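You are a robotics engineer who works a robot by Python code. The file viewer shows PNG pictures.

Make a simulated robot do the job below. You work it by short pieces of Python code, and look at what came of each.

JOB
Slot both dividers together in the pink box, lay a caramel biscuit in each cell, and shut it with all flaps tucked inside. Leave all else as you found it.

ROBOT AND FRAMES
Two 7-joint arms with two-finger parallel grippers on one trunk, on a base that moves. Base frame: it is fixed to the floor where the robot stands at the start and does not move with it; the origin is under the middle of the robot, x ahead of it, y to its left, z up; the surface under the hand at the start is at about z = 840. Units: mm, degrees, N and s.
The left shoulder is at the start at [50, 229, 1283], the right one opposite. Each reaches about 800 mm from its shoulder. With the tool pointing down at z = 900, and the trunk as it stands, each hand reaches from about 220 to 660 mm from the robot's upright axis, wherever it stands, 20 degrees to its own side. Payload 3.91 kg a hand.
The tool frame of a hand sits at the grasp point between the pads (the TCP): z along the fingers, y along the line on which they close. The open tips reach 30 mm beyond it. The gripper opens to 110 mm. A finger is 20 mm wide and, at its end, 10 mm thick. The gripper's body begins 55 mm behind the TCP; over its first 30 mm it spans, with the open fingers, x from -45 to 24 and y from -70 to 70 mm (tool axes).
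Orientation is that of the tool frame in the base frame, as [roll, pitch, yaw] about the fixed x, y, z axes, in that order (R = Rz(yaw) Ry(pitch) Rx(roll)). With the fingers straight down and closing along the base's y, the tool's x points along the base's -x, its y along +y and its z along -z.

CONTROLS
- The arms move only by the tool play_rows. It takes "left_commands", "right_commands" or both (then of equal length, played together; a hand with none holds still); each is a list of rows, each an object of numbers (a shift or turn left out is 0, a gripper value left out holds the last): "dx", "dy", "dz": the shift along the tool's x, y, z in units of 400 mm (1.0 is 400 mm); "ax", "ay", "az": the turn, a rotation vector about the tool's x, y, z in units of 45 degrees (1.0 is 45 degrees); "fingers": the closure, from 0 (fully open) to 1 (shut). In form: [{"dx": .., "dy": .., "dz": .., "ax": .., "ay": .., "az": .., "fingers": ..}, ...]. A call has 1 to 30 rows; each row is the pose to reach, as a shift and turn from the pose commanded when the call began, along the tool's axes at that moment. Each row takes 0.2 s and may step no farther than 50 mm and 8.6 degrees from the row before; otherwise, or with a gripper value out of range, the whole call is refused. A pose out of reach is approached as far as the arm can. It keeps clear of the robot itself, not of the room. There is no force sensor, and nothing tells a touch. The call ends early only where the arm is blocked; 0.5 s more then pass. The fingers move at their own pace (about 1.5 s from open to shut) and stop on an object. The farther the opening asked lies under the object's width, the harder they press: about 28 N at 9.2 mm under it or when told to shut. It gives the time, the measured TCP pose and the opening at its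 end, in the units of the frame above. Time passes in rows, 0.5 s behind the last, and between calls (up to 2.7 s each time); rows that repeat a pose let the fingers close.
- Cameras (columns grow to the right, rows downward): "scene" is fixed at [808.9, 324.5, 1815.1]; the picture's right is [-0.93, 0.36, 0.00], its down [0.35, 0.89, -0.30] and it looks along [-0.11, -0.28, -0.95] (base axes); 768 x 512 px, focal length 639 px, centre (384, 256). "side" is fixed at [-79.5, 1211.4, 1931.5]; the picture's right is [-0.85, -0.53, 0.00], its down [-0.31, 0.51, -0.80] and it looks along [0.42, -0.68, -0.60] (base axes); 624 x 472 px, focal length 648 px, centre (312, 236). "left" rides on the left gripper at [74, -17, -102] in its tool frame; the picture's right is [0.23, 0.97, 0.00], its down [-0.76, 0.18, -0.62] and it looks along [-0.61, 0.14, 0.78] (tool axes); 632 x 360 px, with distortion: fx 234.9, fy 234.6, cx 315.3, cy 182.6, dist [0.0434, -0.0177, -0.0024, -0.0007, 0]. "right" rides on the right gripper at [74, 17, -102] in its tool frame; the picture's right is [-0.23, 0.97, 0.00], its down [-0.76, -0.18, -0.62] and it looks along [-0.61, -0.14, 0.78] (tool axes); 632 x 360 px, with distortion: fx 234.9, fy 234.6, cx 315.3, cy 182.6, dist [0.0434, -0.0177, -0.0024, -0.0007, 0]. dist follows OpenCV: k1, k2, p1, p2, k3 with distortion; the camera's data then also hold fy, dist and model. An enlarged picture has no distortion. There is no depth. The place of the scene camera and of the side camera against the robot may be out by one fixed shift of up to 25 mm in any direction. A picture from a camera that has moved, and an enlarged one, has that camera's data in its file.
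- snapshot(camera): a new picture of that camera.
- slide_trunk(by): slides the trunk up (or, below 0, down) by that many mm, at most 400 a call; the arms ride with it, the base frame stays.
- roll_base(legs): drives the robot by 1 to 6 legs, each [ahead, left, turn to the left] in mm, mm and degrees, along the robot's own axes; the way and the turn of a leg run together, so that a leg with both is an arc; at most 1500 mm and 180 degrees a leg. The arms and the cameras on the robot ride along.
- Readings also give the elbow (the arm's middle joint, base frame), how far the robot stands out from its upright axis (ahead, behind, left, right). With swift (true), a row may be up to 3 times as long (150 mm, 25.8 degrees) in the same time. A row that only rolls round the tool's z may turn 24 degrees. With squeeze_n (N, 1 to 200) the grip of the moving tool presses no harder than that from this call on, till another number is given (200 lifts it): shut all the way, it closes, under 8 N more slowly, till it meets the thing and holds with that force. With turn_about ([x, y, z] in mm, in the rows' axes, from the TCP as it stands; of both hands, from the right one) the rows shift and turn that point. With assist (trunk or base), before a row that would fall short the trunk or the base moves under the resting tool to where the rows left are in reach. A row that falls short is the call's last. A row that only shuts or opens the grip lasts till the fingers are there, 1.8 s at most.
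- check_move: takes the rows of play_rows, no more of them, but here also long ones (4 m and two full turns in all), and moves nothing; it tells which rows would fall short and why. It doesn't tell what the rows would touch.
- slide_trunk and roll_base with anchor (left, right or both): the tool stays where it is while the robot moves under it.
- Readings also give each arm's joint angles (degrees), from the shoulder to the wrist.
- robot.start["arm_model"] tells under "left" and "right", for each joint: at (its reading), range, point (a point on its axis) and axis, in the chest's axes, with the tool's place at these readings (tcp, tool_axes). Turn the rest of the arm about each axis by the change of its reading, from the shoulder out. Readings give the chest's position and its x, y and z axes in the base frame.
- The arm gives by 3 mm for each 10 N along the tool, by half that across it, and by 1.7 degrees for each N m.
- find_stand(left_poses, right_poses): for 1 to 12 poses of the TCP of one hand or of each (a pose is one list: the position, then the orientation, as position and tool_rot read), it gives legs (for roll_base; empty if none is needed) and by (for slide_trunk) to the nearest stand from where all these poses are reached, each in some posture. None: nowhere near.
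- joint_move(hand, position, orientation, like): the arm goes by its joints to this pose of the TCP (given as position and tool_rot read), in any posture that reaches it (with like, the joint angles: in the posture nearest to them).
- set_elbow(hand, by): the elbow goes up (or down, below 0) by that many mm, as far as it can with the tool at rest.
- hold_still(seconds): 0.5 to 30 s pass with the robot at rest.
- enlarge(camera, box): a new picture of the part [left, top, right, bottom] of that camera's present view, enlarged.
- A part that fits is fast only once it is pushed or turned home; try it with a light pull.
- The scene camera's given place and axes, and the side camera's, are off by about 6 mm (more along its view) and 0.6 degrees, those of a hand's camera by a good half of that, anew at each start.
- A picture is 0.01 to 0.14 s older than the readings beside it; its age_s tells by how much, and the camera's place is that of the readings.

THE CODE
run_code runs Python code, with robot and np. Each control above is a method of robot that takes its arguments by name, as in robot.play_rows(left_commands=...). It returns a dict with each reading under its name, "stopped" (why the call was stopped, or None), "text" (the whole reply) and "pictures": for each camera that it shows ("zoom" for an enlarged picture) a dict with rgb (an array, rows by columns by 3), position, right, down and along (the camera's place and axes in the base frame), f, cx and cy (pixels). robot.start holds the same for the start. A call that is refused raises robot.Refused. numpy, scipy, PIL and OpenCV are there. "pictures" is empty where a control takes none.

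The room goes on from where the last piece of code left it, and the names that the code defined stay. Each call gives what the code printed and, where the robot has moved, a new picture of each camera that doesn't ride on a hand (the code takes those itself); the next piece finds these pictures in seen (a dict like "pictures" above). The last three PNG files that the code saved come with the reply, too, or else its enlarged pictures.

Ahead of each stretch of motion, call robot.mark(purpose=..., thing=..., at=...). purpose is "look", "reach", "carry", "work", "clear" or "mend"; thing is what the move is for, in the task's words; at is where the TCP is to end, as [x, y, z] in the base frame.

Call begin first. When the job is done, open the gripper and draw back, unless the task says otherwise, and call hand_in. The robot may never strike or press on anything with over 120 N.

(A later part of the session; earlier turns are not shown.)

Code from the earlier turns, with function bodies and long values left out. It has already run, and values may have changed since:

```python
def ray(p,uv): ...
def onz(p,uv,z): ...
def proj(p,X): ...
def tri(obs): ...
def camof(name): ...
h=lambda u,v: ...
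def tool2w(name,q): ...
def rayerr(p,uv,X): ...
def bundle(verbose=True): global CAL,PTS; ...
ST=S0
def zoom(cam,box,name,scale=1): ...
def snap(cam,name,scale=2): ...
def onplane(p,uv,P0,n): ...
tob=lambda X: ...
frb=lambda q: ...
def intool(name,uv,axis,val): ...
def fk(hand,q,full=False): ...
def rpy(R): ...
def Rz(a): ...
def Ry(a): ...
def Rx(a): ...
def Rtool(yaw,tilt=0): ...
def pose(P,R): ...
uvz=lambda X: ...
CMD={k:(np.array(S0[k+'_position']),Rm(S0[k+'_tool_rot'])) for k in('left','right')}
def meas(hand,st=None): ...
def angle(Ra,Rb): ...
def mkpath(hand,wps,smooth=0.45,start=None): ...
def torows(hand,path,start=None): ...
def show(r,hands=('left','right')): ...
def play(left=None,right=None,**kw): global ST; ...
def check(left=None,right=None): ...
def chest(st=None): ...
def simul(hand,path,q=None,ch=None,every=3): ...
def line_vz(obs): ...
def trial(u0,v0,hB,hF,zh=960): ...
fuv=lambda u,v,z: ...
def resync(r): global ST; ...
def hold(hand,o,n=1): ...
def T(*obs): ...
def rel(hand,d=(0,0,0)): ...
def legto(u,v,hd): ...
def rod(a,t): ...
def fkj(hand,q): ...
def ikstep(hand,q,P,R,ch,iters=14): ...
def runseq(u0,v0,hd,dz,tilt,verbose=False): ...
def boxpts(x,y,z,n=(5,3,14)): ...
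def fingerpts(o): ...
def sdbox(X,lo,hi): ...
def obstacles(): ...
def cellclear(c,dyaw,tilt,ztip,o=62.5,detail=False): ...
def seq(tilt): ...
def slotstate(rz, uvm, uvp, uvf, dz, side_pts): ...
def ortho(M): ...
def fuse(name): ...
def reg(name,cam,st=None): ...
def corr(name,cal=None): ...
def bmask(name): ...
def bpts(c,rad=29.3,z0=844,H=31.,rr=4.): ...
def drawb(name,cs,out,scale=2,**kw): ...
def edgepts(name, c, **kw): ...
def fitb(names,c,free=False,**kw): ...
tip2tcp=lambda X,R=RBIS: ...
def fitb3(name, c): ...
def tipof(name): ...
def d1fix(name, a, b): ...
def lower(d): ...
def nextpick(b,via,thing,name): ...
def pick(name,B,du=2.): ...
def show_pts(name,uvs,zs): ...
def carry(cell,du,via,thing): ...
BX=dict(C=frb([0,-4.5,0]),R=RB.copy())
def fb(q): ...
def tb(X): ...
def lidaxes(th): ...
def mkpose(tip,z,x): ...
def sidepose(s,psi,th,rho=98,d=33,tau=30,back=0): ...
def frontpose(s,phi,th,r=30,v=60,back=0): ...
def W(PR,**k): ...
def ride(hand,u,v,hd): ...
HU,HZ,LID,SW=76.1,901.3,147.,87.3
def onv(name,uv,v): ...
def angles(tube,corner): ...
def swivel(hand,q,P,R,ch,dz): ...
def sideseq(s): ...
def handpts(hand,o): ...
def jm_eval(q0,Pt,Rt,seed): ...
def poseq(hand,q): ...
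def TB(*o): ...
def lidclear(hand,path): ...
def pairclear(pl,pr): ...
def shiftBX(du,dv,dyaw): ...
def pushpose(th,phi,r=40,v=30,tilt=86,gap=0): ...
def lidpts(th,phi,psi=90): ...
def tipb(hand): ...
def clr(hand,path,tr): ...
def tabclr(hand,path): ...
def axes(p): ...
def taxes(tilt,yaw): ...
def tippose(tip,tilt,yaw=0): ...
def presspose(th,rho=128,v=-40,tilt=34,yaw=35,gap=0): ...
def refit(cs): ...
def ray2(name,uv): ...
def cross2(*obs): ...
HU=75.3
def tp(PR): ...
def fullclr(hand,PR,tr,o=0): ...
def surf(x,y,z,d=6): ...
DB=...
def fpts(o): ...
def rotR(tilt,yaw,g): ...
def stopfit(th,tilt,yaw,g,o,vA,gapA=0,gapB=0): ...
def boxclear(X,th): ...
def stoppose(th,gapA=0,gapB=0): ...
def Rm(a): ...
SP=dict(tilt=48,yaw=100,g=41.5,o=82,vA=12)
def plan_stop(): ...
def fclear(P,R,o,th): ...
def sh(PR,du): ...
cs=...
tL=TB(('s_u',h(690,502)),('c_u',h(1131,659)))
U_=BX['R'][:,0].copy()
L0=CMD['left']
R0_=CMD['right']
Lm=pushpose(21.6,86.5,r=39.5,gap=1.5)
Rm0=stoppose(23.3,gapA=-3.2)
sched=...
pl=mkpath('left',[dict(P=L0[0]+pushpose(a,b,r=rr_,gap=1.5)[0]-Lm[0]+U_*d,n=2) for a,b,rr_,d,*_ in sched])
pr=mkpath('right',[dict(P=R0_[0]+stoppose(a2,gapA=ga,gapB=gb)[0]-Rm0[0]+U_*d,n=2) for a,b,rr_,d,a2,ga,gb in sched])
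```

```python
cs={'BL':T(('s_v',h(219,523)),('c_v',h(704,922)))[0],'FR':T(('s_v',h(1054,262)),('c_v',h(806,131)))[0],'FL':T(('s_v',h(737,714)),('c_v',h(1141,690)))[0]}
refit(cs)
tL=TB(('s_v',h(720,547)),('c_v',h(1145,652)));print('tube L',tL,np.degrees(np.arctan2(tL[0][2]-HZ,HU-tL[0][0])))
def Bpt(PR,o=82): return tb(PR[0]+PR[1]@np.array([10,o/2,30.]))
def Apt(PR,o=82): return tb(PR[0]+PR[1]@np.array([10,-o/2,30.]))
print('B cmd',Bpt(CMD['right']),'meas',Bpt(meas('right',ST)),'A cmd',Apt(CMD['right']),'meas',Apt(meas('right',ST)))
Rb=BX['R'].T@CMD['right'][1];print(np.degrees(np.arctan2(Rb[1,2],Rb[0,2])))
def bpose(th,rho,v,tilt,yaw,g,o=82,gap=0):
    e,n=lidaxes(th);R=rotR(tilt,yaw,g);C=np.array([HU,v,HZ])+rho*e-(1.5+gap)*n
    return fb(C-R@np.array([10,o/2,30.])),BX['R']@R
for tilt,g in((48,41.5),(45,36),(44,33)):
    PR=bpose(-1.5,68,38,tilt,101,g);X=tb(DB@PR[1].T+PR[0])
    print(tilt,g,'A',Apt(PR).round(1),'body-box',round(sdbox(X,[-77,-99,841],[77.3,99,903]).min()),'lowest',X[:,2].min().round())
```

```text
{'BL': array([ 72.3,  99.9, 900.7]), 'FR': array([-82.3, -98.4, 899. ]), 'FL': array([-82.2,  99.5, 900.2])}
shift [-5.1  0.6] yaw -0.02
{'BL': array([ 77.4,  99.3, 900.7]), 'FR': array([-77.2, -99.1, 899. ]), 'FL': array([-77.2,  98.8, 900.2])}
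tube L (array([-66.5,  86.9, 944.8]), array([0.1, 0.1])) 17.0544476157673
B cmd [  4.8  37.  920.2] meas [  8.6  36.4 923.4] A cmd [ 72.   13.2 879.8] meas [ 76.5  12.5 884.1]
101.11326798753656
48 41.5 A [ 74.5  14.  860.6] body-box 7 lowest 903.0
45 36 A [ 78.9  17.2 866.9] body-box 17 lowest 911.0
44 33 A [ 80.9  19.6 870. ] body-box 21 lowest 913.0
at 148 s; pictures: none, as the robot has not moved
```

```python
wr=[W(bpose(16,70.5,37,48,101,41,gap=-3.3),n=2)]+[W(bpose(a,70.5,37,48-4*k,101,41-8*k,gap=-3.3),n=1.6) for a,k in((12,.25),(8,.5),(4,.75),(-0.5,1))]
pr=mkpath('right',wr)
Pl0,Rl0=CMD['left']
pl=mkpath('left',[dict(P=Pl0-U_*12+[0,0,2],n=1.5),dict(P=Pl0-U_*40+BX['R'][:,1]*25+[0,0,22],o=20,n=2.5),W(tippose((-125,150,1005),80,-10),o=110,v=22)])
print(len(pl),len(pr),[Bpt(p).round(1) for p in pr][::2],[Apt(p).round(1)[0] for p in pr])
simul('left',pl);simul('right',pr)
print([round(boxclear(tb(handpts('left',o)@R.T+P),17)) for P,R,o in pl][:0],tabclr('left',pl[1:]))
rr=check(left=pl,right=pr)
if 'every row is in reach' in rr['text']:
    robot.mark(purpose='work',thing='lid of the pink box',at=[float(x) for x in pr[-1][0]])
    r=play(left=pl,right=pr)
    zoom('scene',[440,230,660,450],'c_w',2);zoom('side',[236,260,356,372],'s_w',2)
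```

```text
12 10 [array([  5.2,  37. , 920. ]), array([  6.7,  37. , 918. ]), array([  5.7,  37. , 912.4]), array([  5. ,  37. , 906.4]), array([  4.8,  37. , 900.2])] [np.float64(72.5), np.float64(73.7), np.float64(74.7), np.float64(75.1), np.float64(75.6), np.float64(76.1), np.float64(76.7), np.float64(77.4), np.float64(78.1), np.float64(78.5)]
0 tcp uv [464.6 230.8 919. ] q [ 18.  21. -86.  99. -68. -79. 100.] err 0.0 elbow uv [ 229.  527. 1004.]
3 tcp uv [439.4 247.6 932.7] q [ 16.  25. -87. 106. -70. -82.  98.] err 0.0 elbow uv [ 216.  548. 1008.]
6 tcp uv [427.3 289.7 961.9] q [ 16.  37. -87. 119. -67. -79.  96.] err 0.0 elbow uv [ 210.  603. 1036.]
9 tcp uv [424.6 339.3 995.4] q [ 19.  52. -87. 132. -62. -72.  97.] err 0.0 elbow uv [ 204.  667. 1091.]
11 tcp uv [ 423.4  361.2 1010.2] q [ 20.  60. -86. 136. -60. -68.  99.] err 0.0 elbow uv [ 198.  692. 1123.]
0 tcp uv [616.6 203.1 925.5] q [ 48.  13. -52.  56.  89. -70. -36.] err 0.0 elbow uv [ 372.  -77. 1091.]
3 tcp uv [618.1 203.9 922.2] q [ 48.  12. -52.  55.  89. -70. -38.] err 0.0 elbow uv [ 373.  -75. 1092.]
6 tcp uv [617.7 206.1 916.2] q [ 49.  12. -53.  55.  87. -69. -41.] err 0.0 elbow uv [ 375.  -72. 1092.]
9 tcp uv [618.  207.8 910.8] q [ 49.  11. -54.  54.  86. -69. -43.] err 0.0 elbow uv [ 376.  -68. 1093.]
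[] 12
every row is in reach
t 151.3 stopped None base [54.6, 217.1, 8.1] chest z 1283.4 out [603.0, 295.0, 546.0, 346.0]
  left [ 367.2  416.2 1008.3] [178.7, 79.9, 173.3] open 110.0 err [-0.3 -1.7 -1.9] 0.25 | box [-140.7  153.5 1008.3] elbow uv [ 195.8  691.8 1119.8] q [20.1, 59.9, -86.4, 136.3, -60.0, -68.3, 98.6]
  right [583.  293.5 912.8] [151.9, 35.8, -116.8] open 82.1 err [ 1.  -0.4  2. ] 0.36 | box [ 55.3   1.3 912.8] elbow uv [ 375.   -69.4 1092.1] q [49.5, 10.8, -53.8, 53.7, 86.3, -69.3, -42.7]
at 151 s; pictures: scene, side, c_w.png, s_w.png
```

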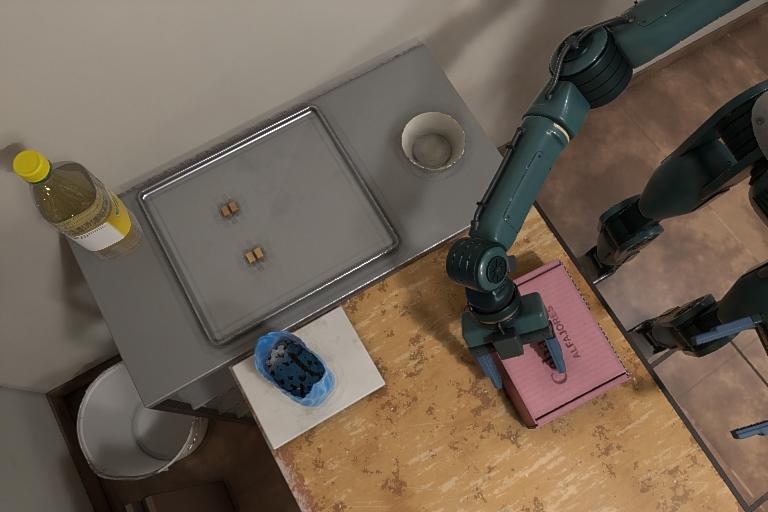

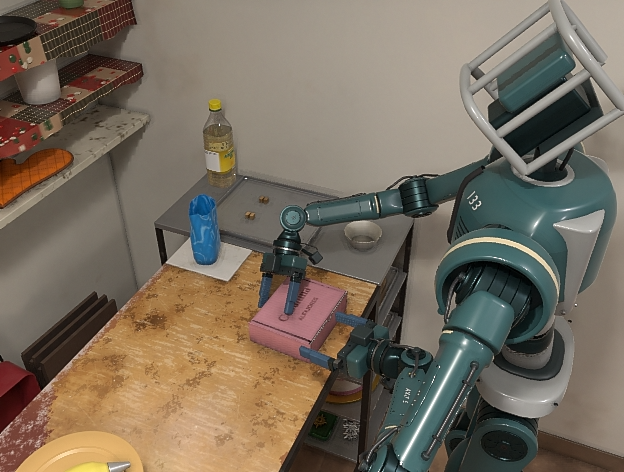

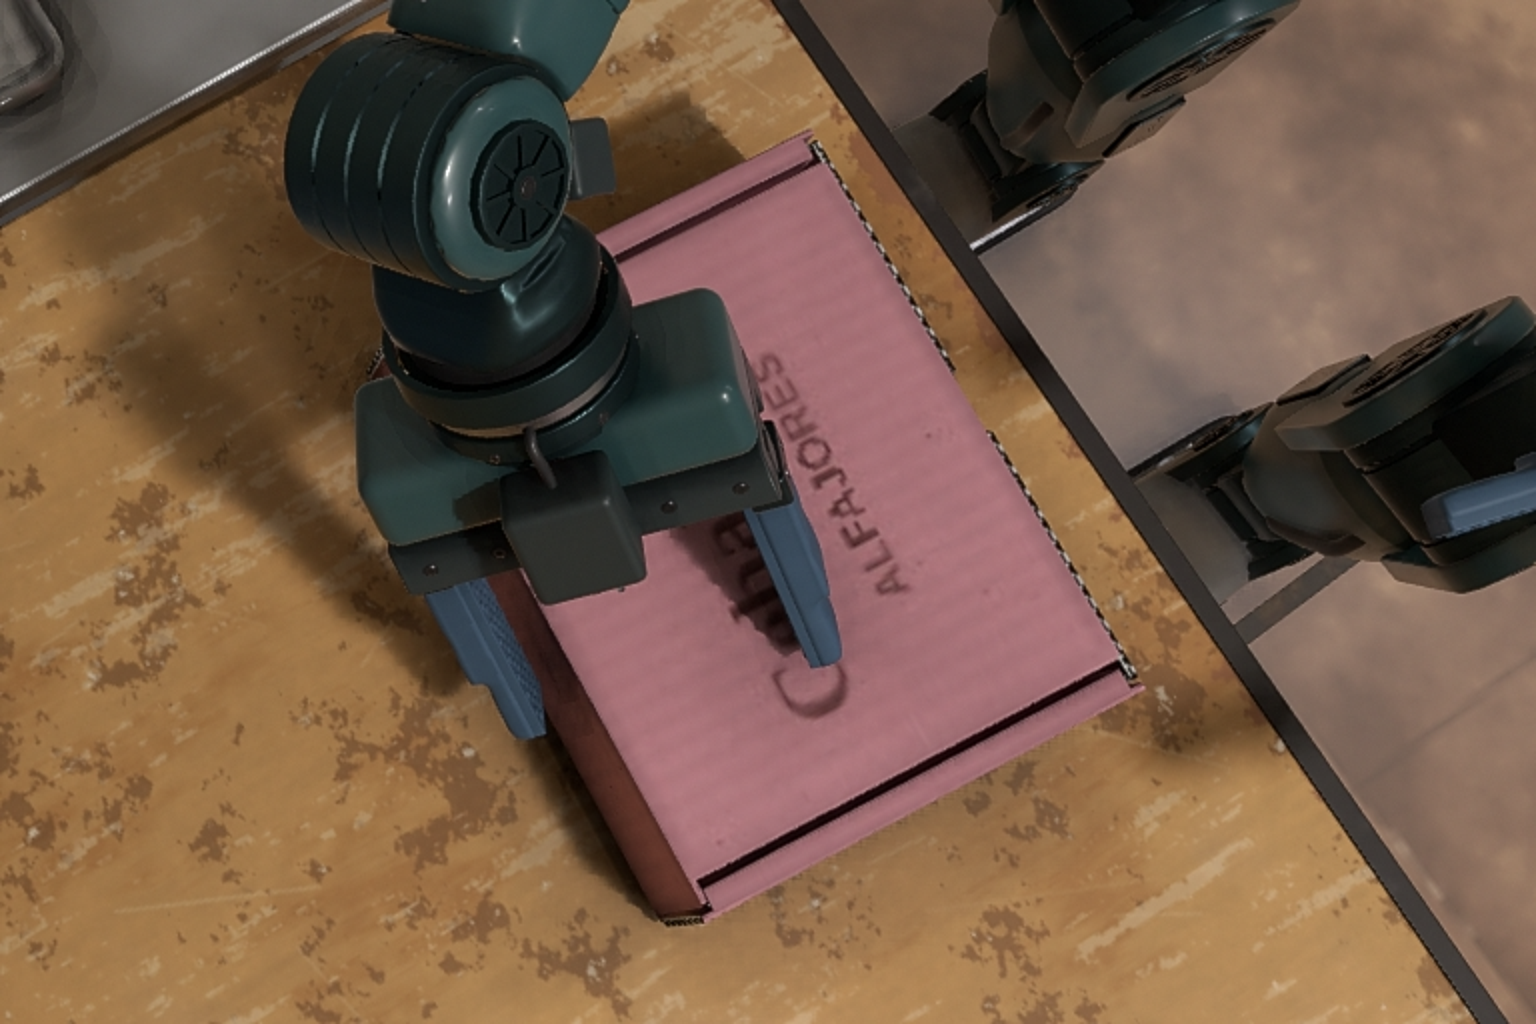

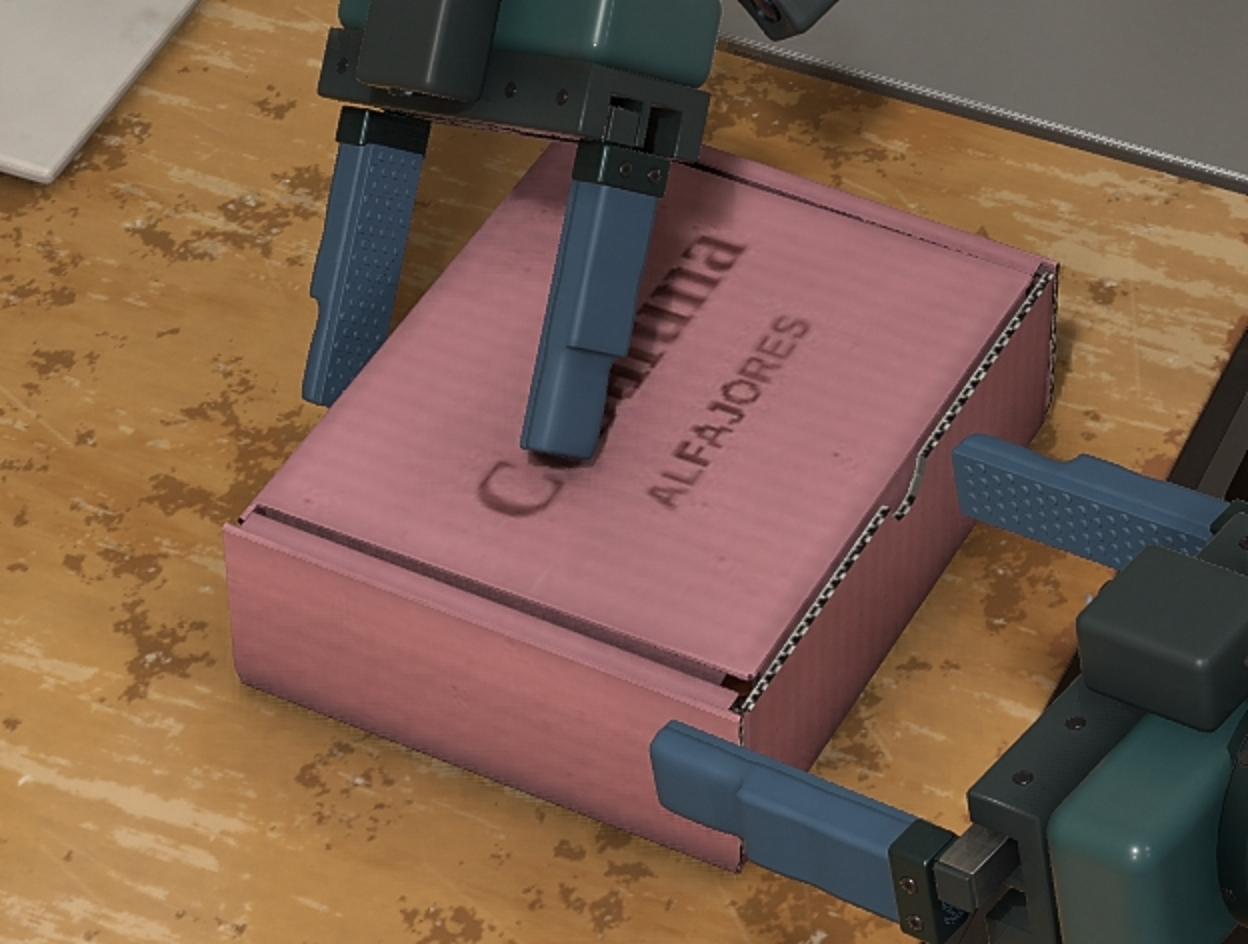

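```python
tL=TB(('s_w',h(751,678)),('c_w',h(1117,660)));print('tube L',tL,np.degrees(np.arctan2(tL[0][2]-HZ,HU-tL[0][0])))
tR=TB(('s_w',h(1034,274)),('c_w',h(819,160)));print('tube R',tR)
print('B',Bpt(meas('right',ST)),Bpt(CMD['right']))
zoom('side',[296,325,326,350],'s_w2',2)
```

```text
tube L (array([-75.1,  87.6, 901.9]), array([0.7, 0.7])) 0.22857237591122445
tube R (array([-75.2, -88.8, 901.6]), array([0.2, 0.2]))
B [  5.8  36.7 901.1] [  4.8  37.  898.9]
at 151 s; pictures: s_w2.png
```

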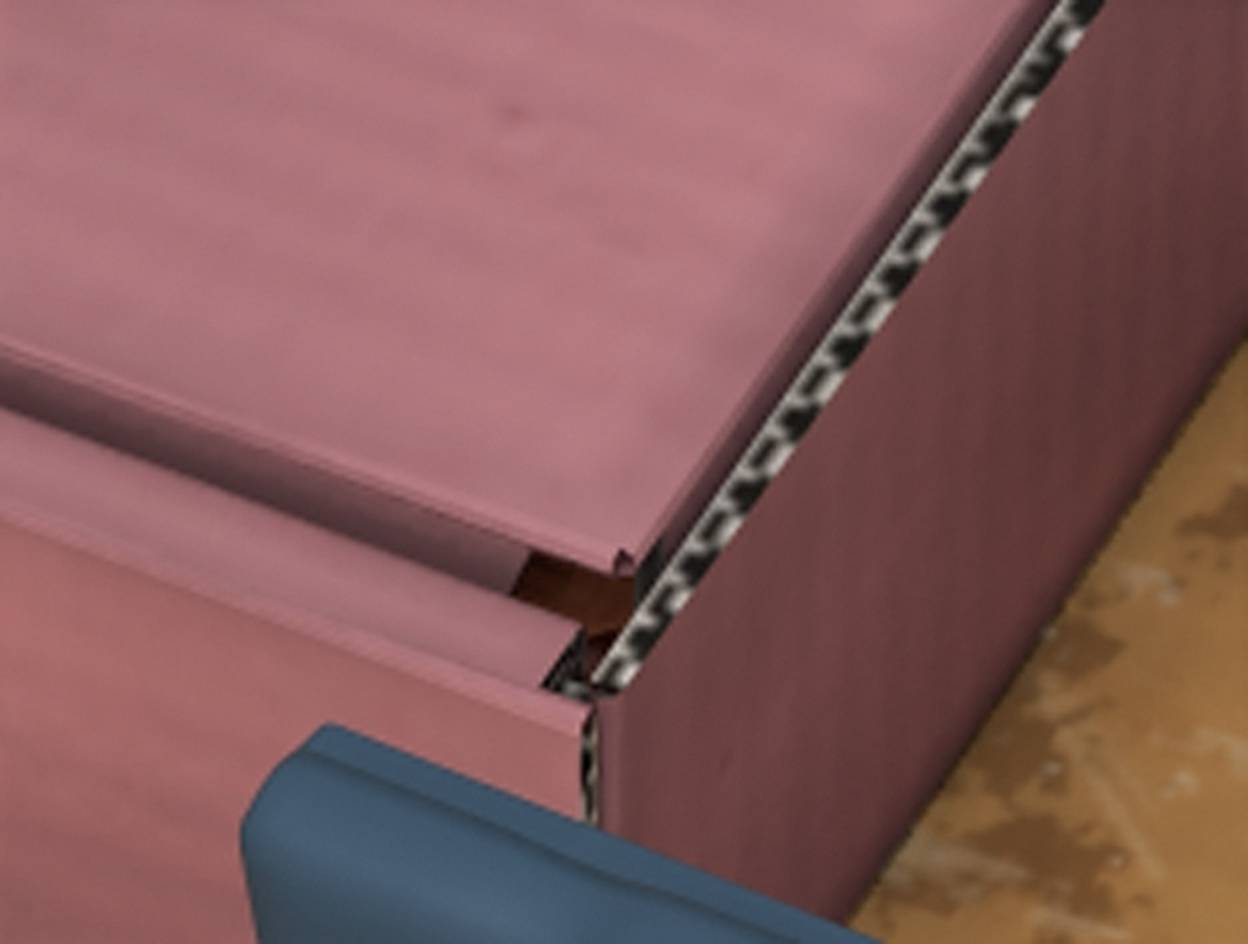

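```python
Pr0,Rr0=CMD['right']
pr=mkpath('right',[dict(P=Pr0+U_*3+[0,0,13],v=7)])
robot.mark(purpose='clear',thing='lid of the pink box',at=[float(x) for x in pr[-1][0]])
r=play(right=pr)
zoom('scene',[440,230,660,450],'c_x',2);zoom('side',[236,260,356,372],'s_x',2);zoom('side',[296,325,326,350],'s_x2',2)
```

```text
t 152.4 stopped None base [54.6, 217.1, 8.1] chest z 1283.4 out [606.0, 295.0, 546.0, 348.0]
  right [586.2 293.  923.7] [152.5, 35.5, -116.3] open 81.7 err [ 1.2 -1.2 -0.1] 0.24 | box [ 58.4   0.3 923.7] elbow uv [ 376.1  -75.3 1095.4] q [50.3, 11.2, -53.7, 54.9, 85.9, -70.1, -41.4]
at 152 s; pictures: scene, side, c_x.png, s_x.png, s_x2.png
```

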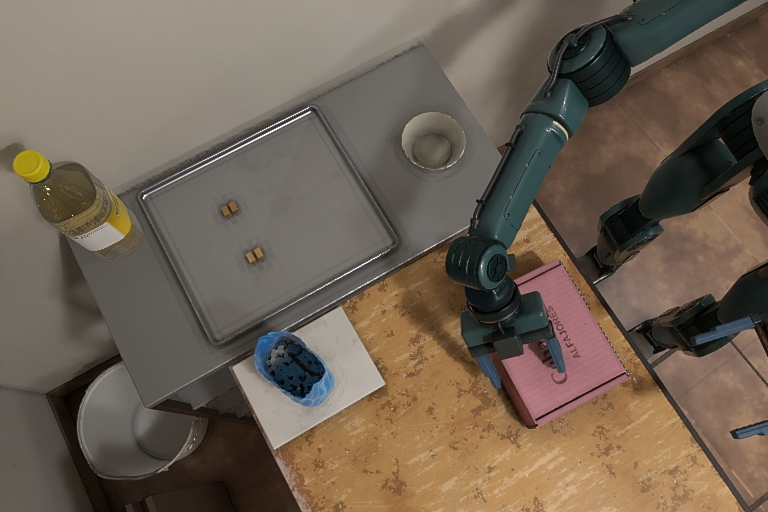

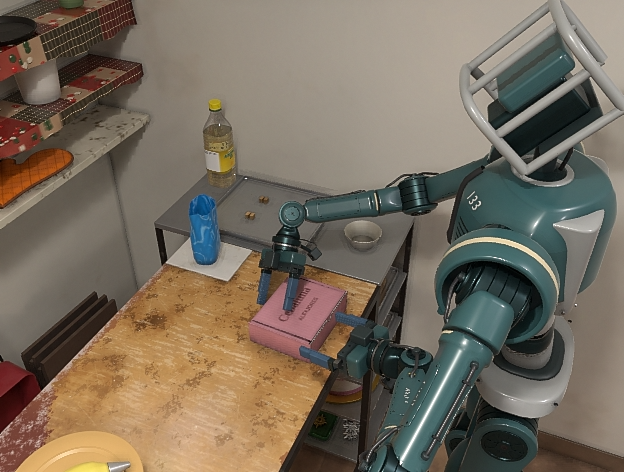

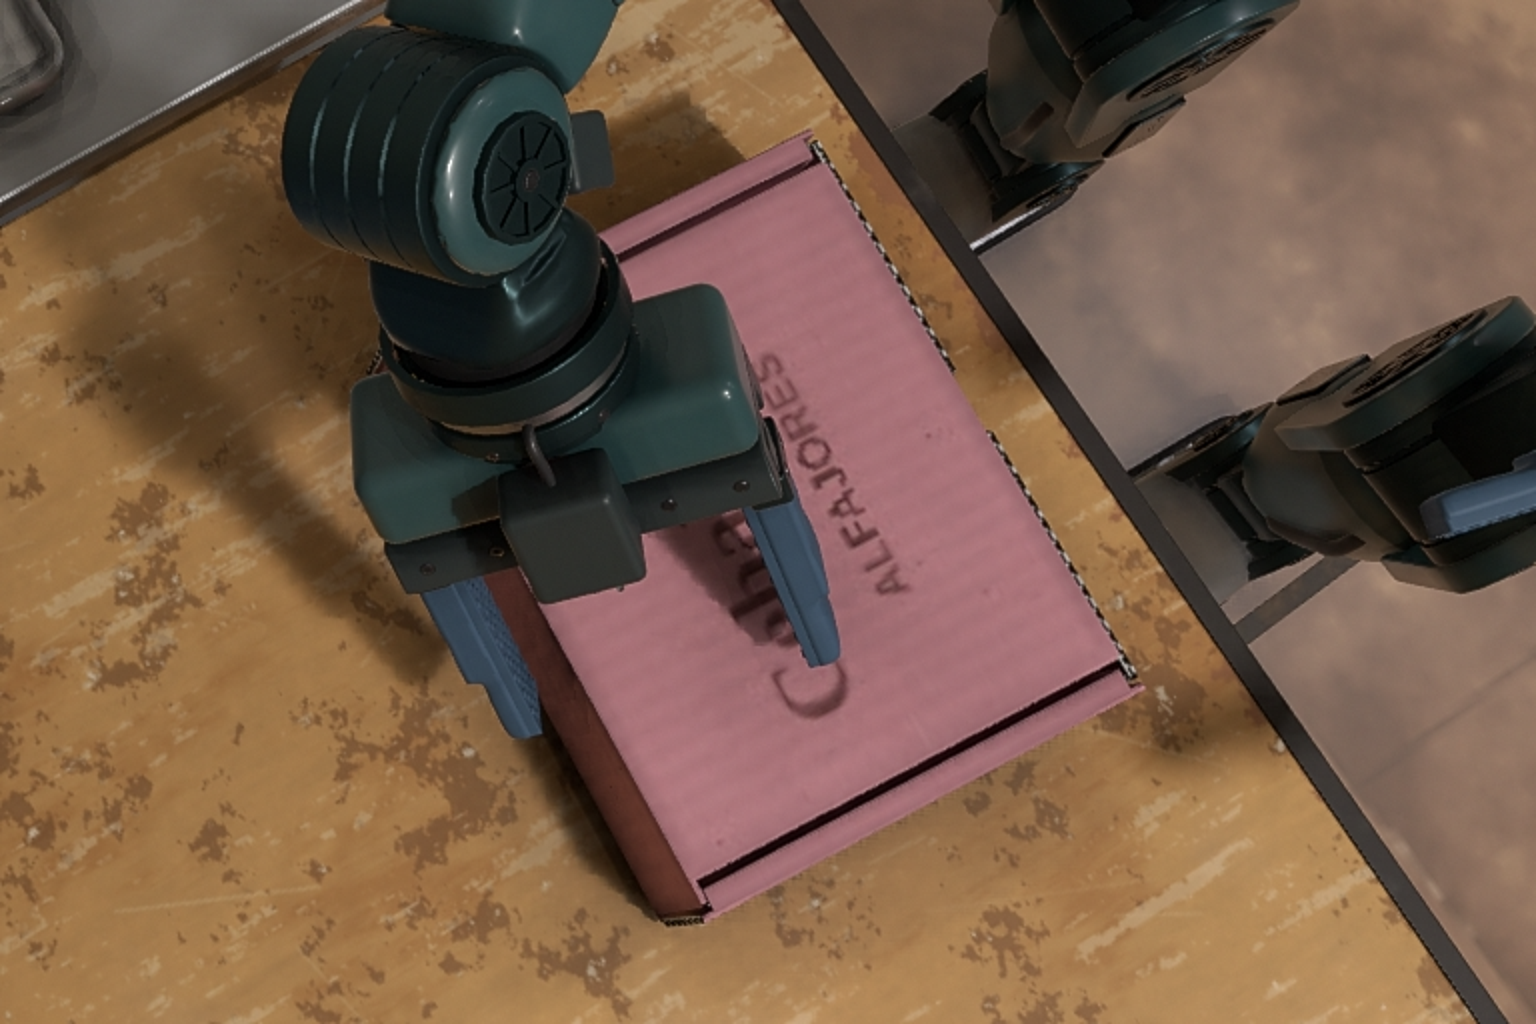

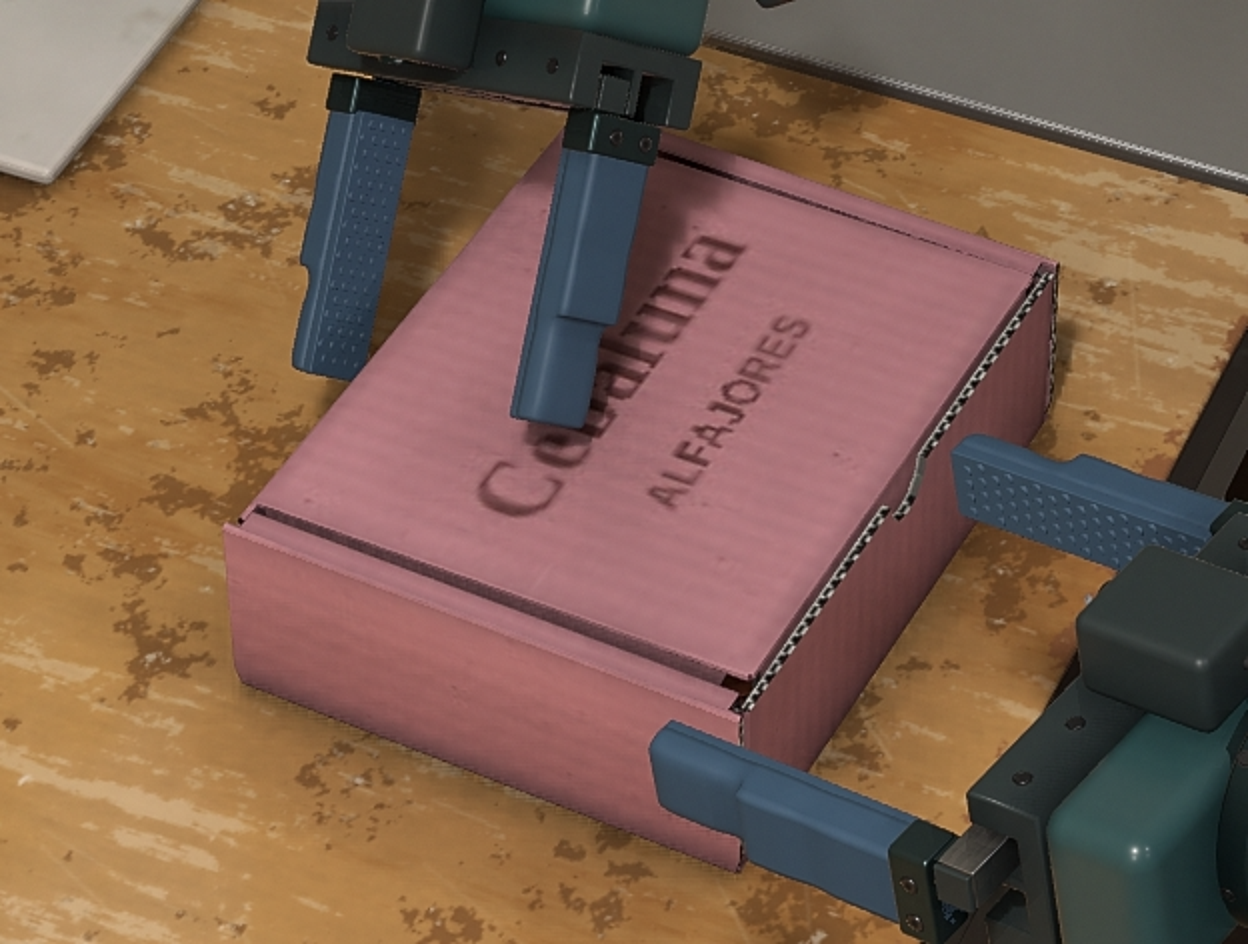

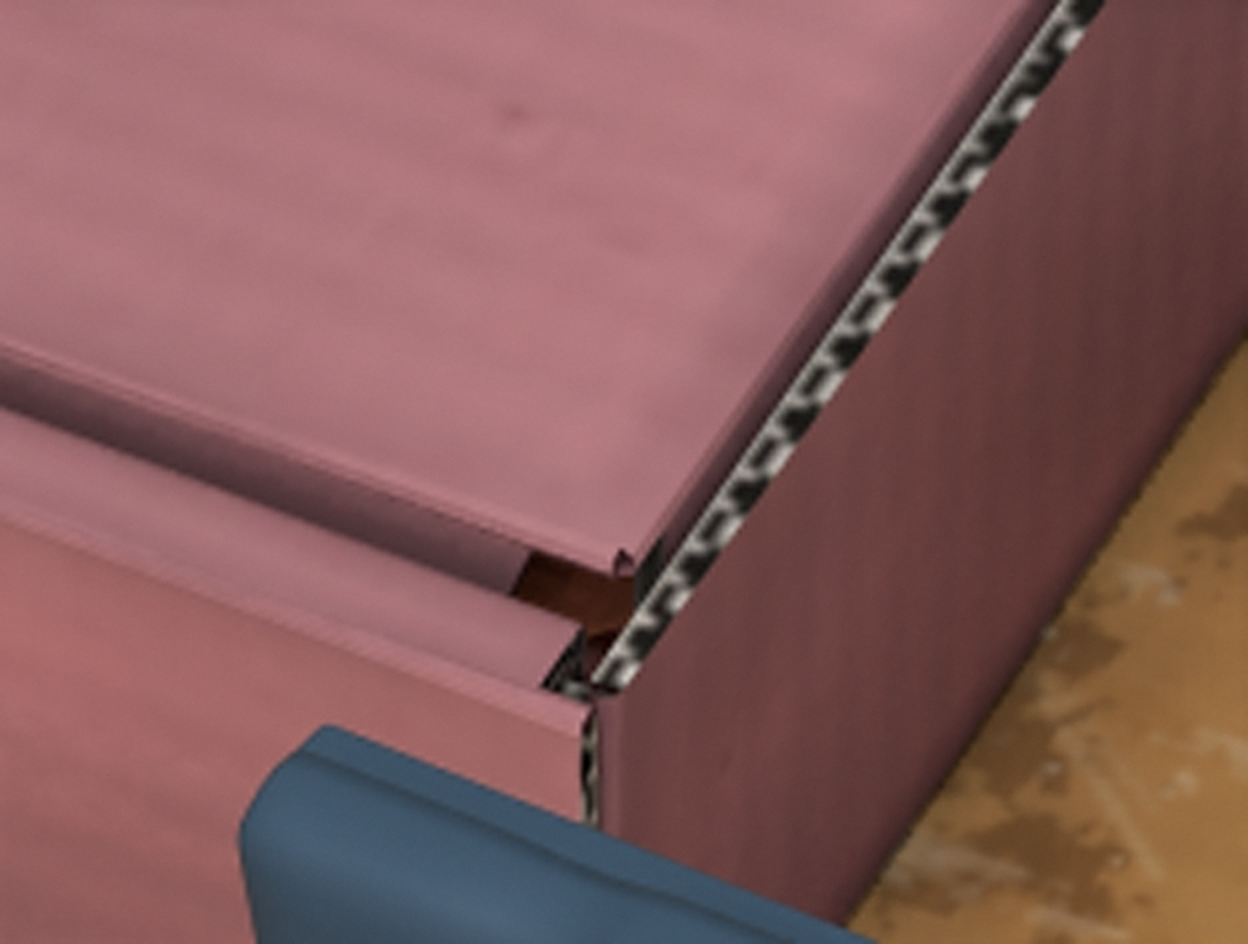

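```python
Pr0,Rr0=CMD['right'];V_=BX['R'][:,1]
pr=mkpath('right',[dict(P=Pr0+U_*2+[0,0,50],o=86,v=22),dict(P=fb([-20,-120,1050]),R=BX['R']@rotR(44,75,20),o=110,v=34)])
print([round(boxclear(tb(np.vstack([DB,fpts(o),fpts(o)*[1,-1,1]])@R.T+P),0.3)) for P,R,o in pr])
simul('right',pr)
rr=check(right=pr)
if 'every row is in reach' in rr['text']:
    robot.mark(purpose='clear',thing='pink box',at=[float(x) for x in pr[-1][0]])
    r=play(right=pr)
    zoom('scene',[440,230,660,450],'c_y',2);zoom('side',[236,260,356,372],'s_y',2);zoom('side',[296,325,326,350],'s_y2',2)
```

```text
[5, 10, 26, 39, 53, 68, 83, 104, 113]
0 tcp uv [621.3 207.6 931.9] q [ 50.  12. -54.  57.  86. -71. -40.] err 0.0 elbow uv [ 380.  -74. 1097.]
3 tcp uv [608.  184.2 987.5] q [ 50.  21. -52.  74.  85. -72. -28.] err 0.0 elbow uv [ 370. -120. 1103.]
6 tcp uv [ 560.8  110.7 1030.8] q [ 42.  40. -47. 102.  81. -67. -12.] err 0.0 elbow uv [ 312. -212. 1109.]
8 tcp uv [ 539.9   78.2 1050. ] q [ 38.  48. -43. 112.  80. -65.  -7.] err 0.0 elbow uv [ 282. -246. 1122.]
every row is in reach
t 154.6 stopped None base [54.6, 217.1, 8.1] chest z 1283.3 out [519.0, 295.0, 546.0, 525.0]
  right [ 523.8  154.5 1050.1] [161.8, 40.5, -127.4] open 108.8 err [0.6 0.  0.1] 0.34 | box [ -23.1 -127.8 1050.1] elbow uv [ 282.7 -248.5 1123.9] q [39.8, 48.3, -44.6, 111.5, 80.9, -63.9, -6.9]
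at 155 s; pictures: scene, side, c_y.png, s_y.png, s_y2.png
```

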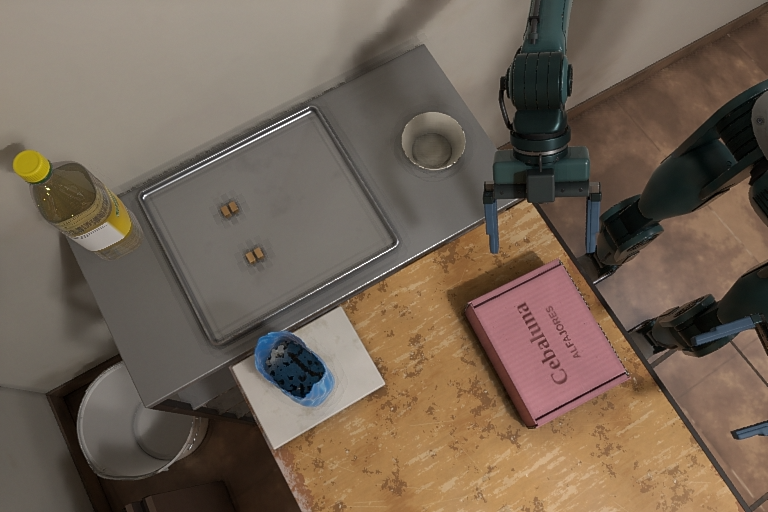

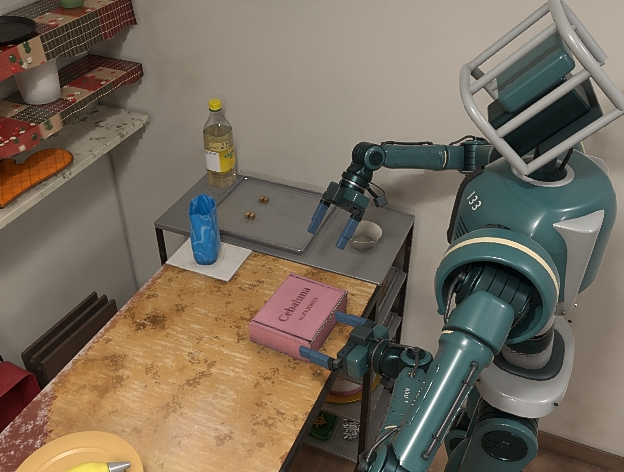

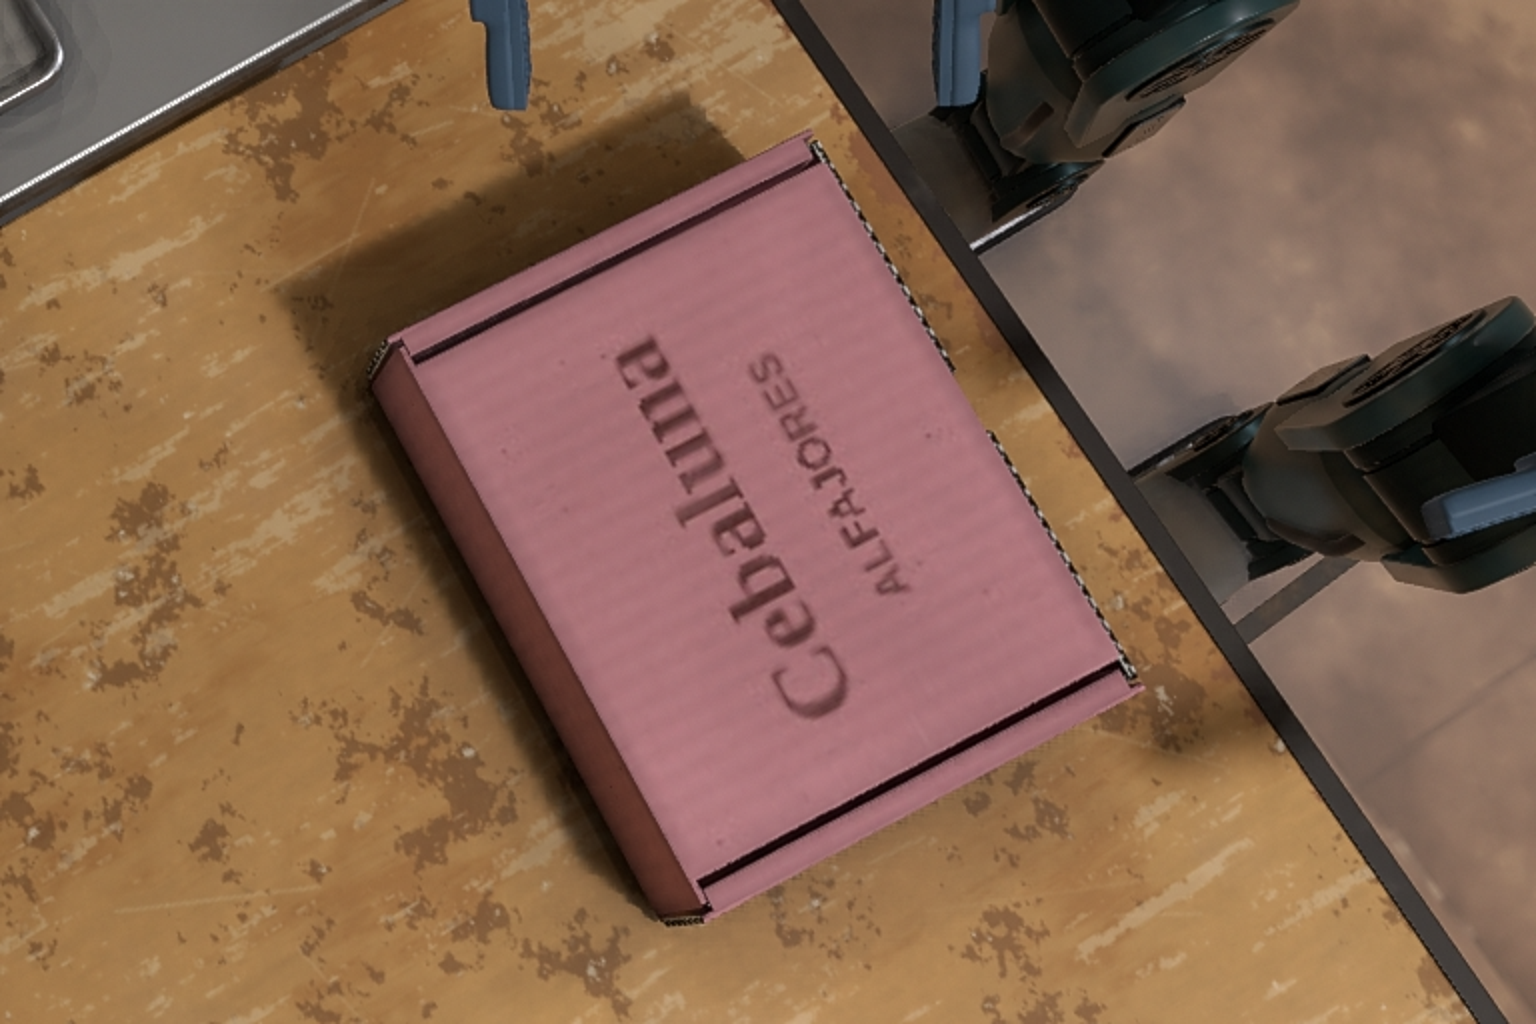

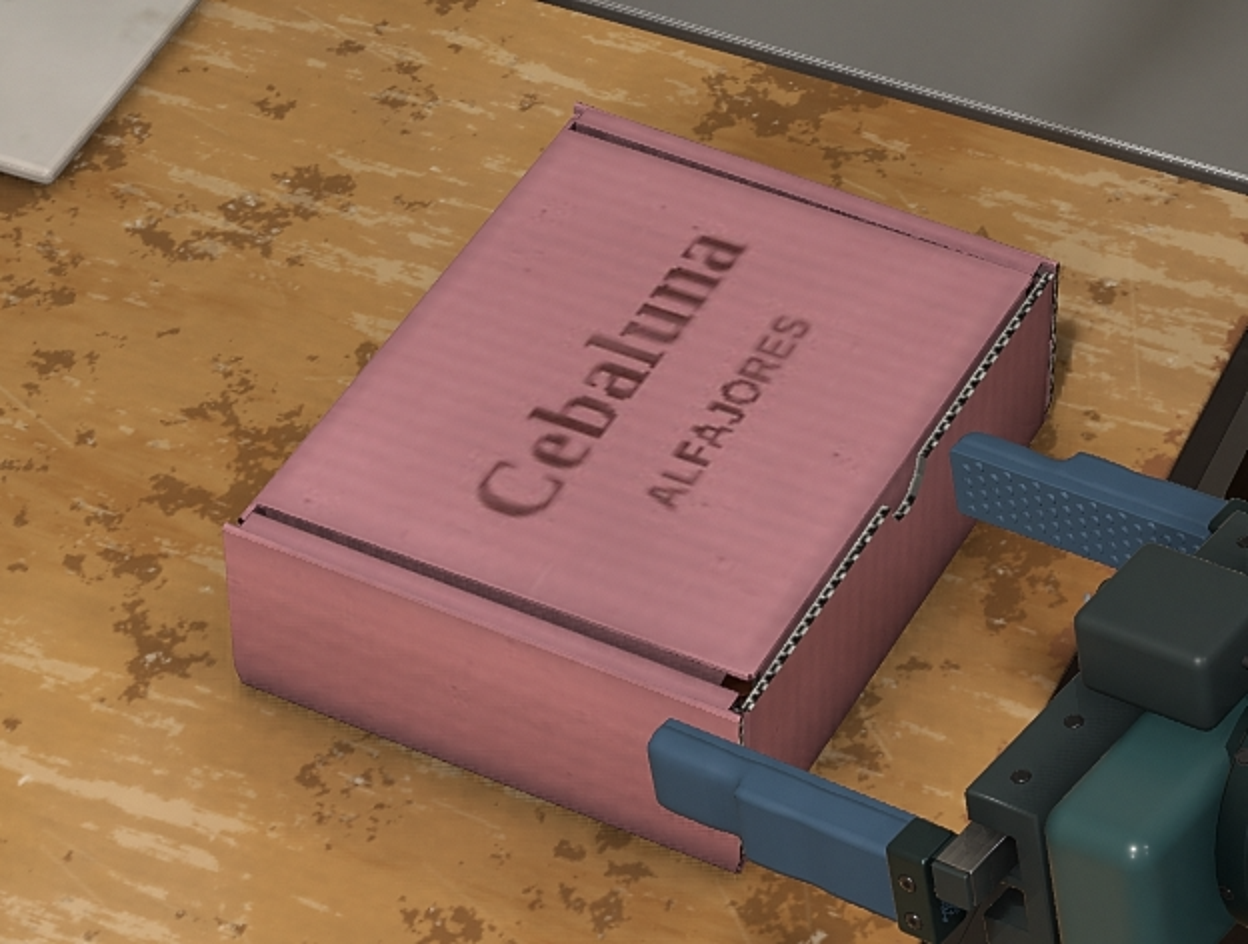

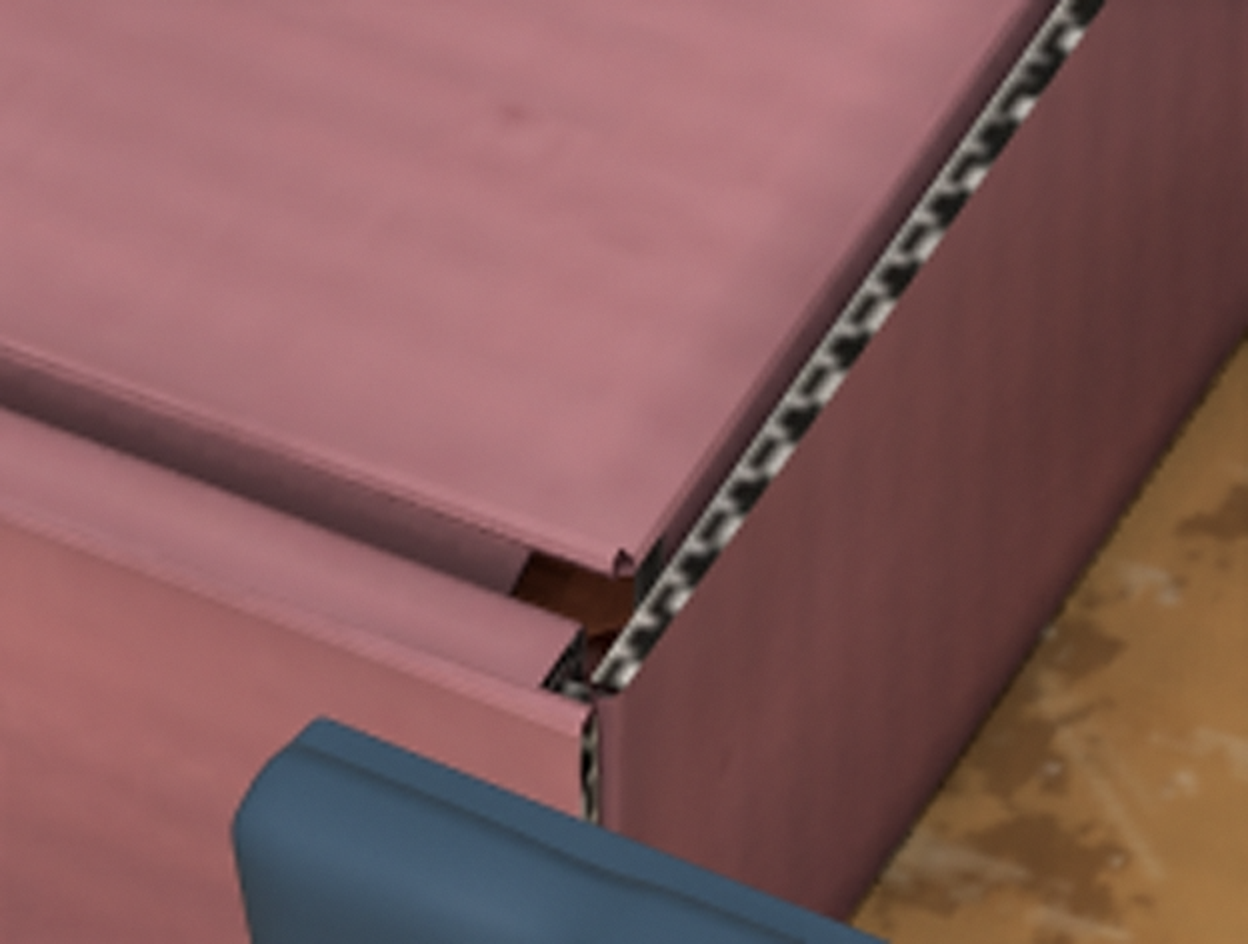

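```python
from PIL import Image
for cam in('scene','side'):
    a=np.asarray(robot.start['pictures'][cam]['rgb']);b=np.asarray(seen[cam]['rgb'])
    Image.fromarray(np.hstack([a,b]).astype(np.uint8)).save(f'cmp_{cam}.png')
print('box centre now',tob(BX['C']),'yaw',np.degrees(np.arctan2(BX['R'][1,0],BX['R'][0,0])))
```

```text
box centre now [ 3.8 -9.3  0. ] yaw 4.606043194743102
at 155 s; pictures: cmp_scene.png, cmp_side.png
```

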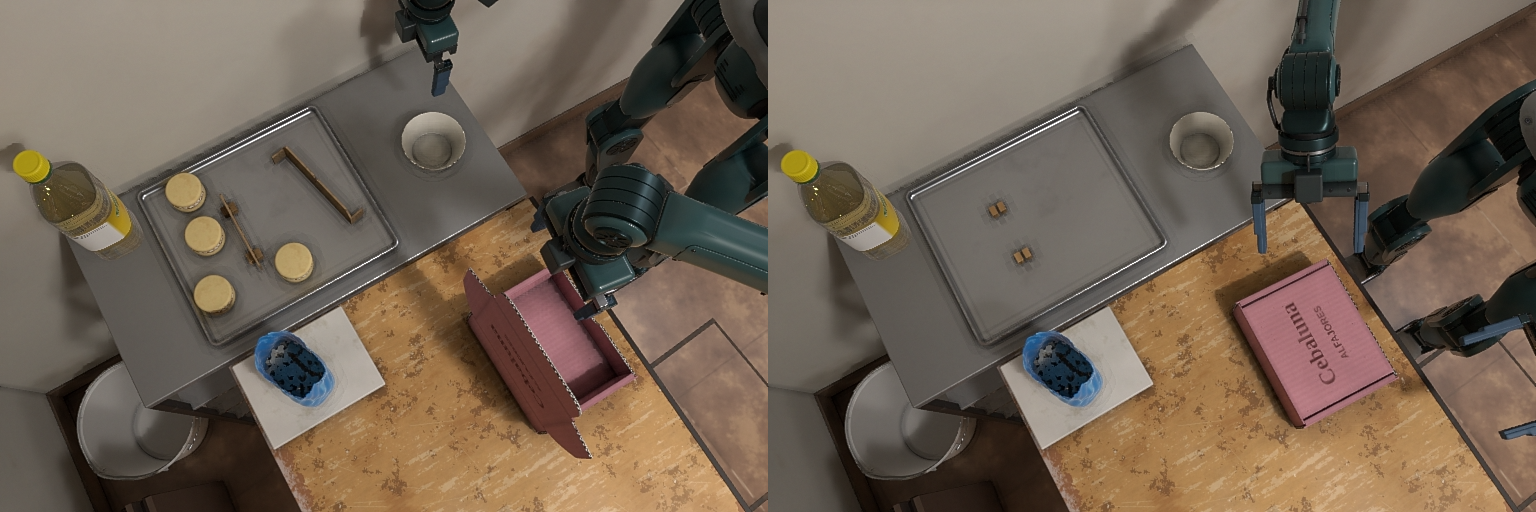

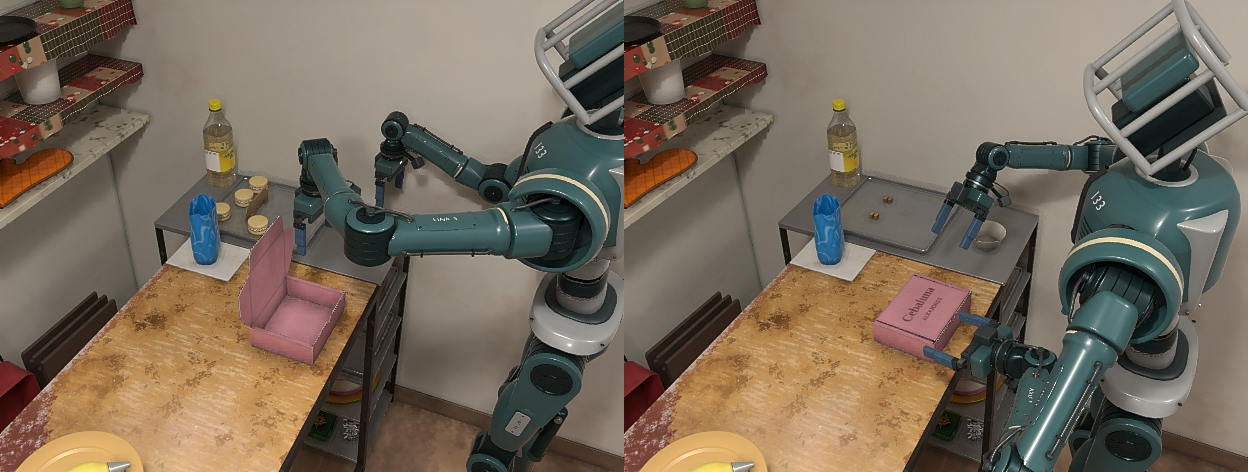

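Request:
hand_in()

```text
Handed in.
```

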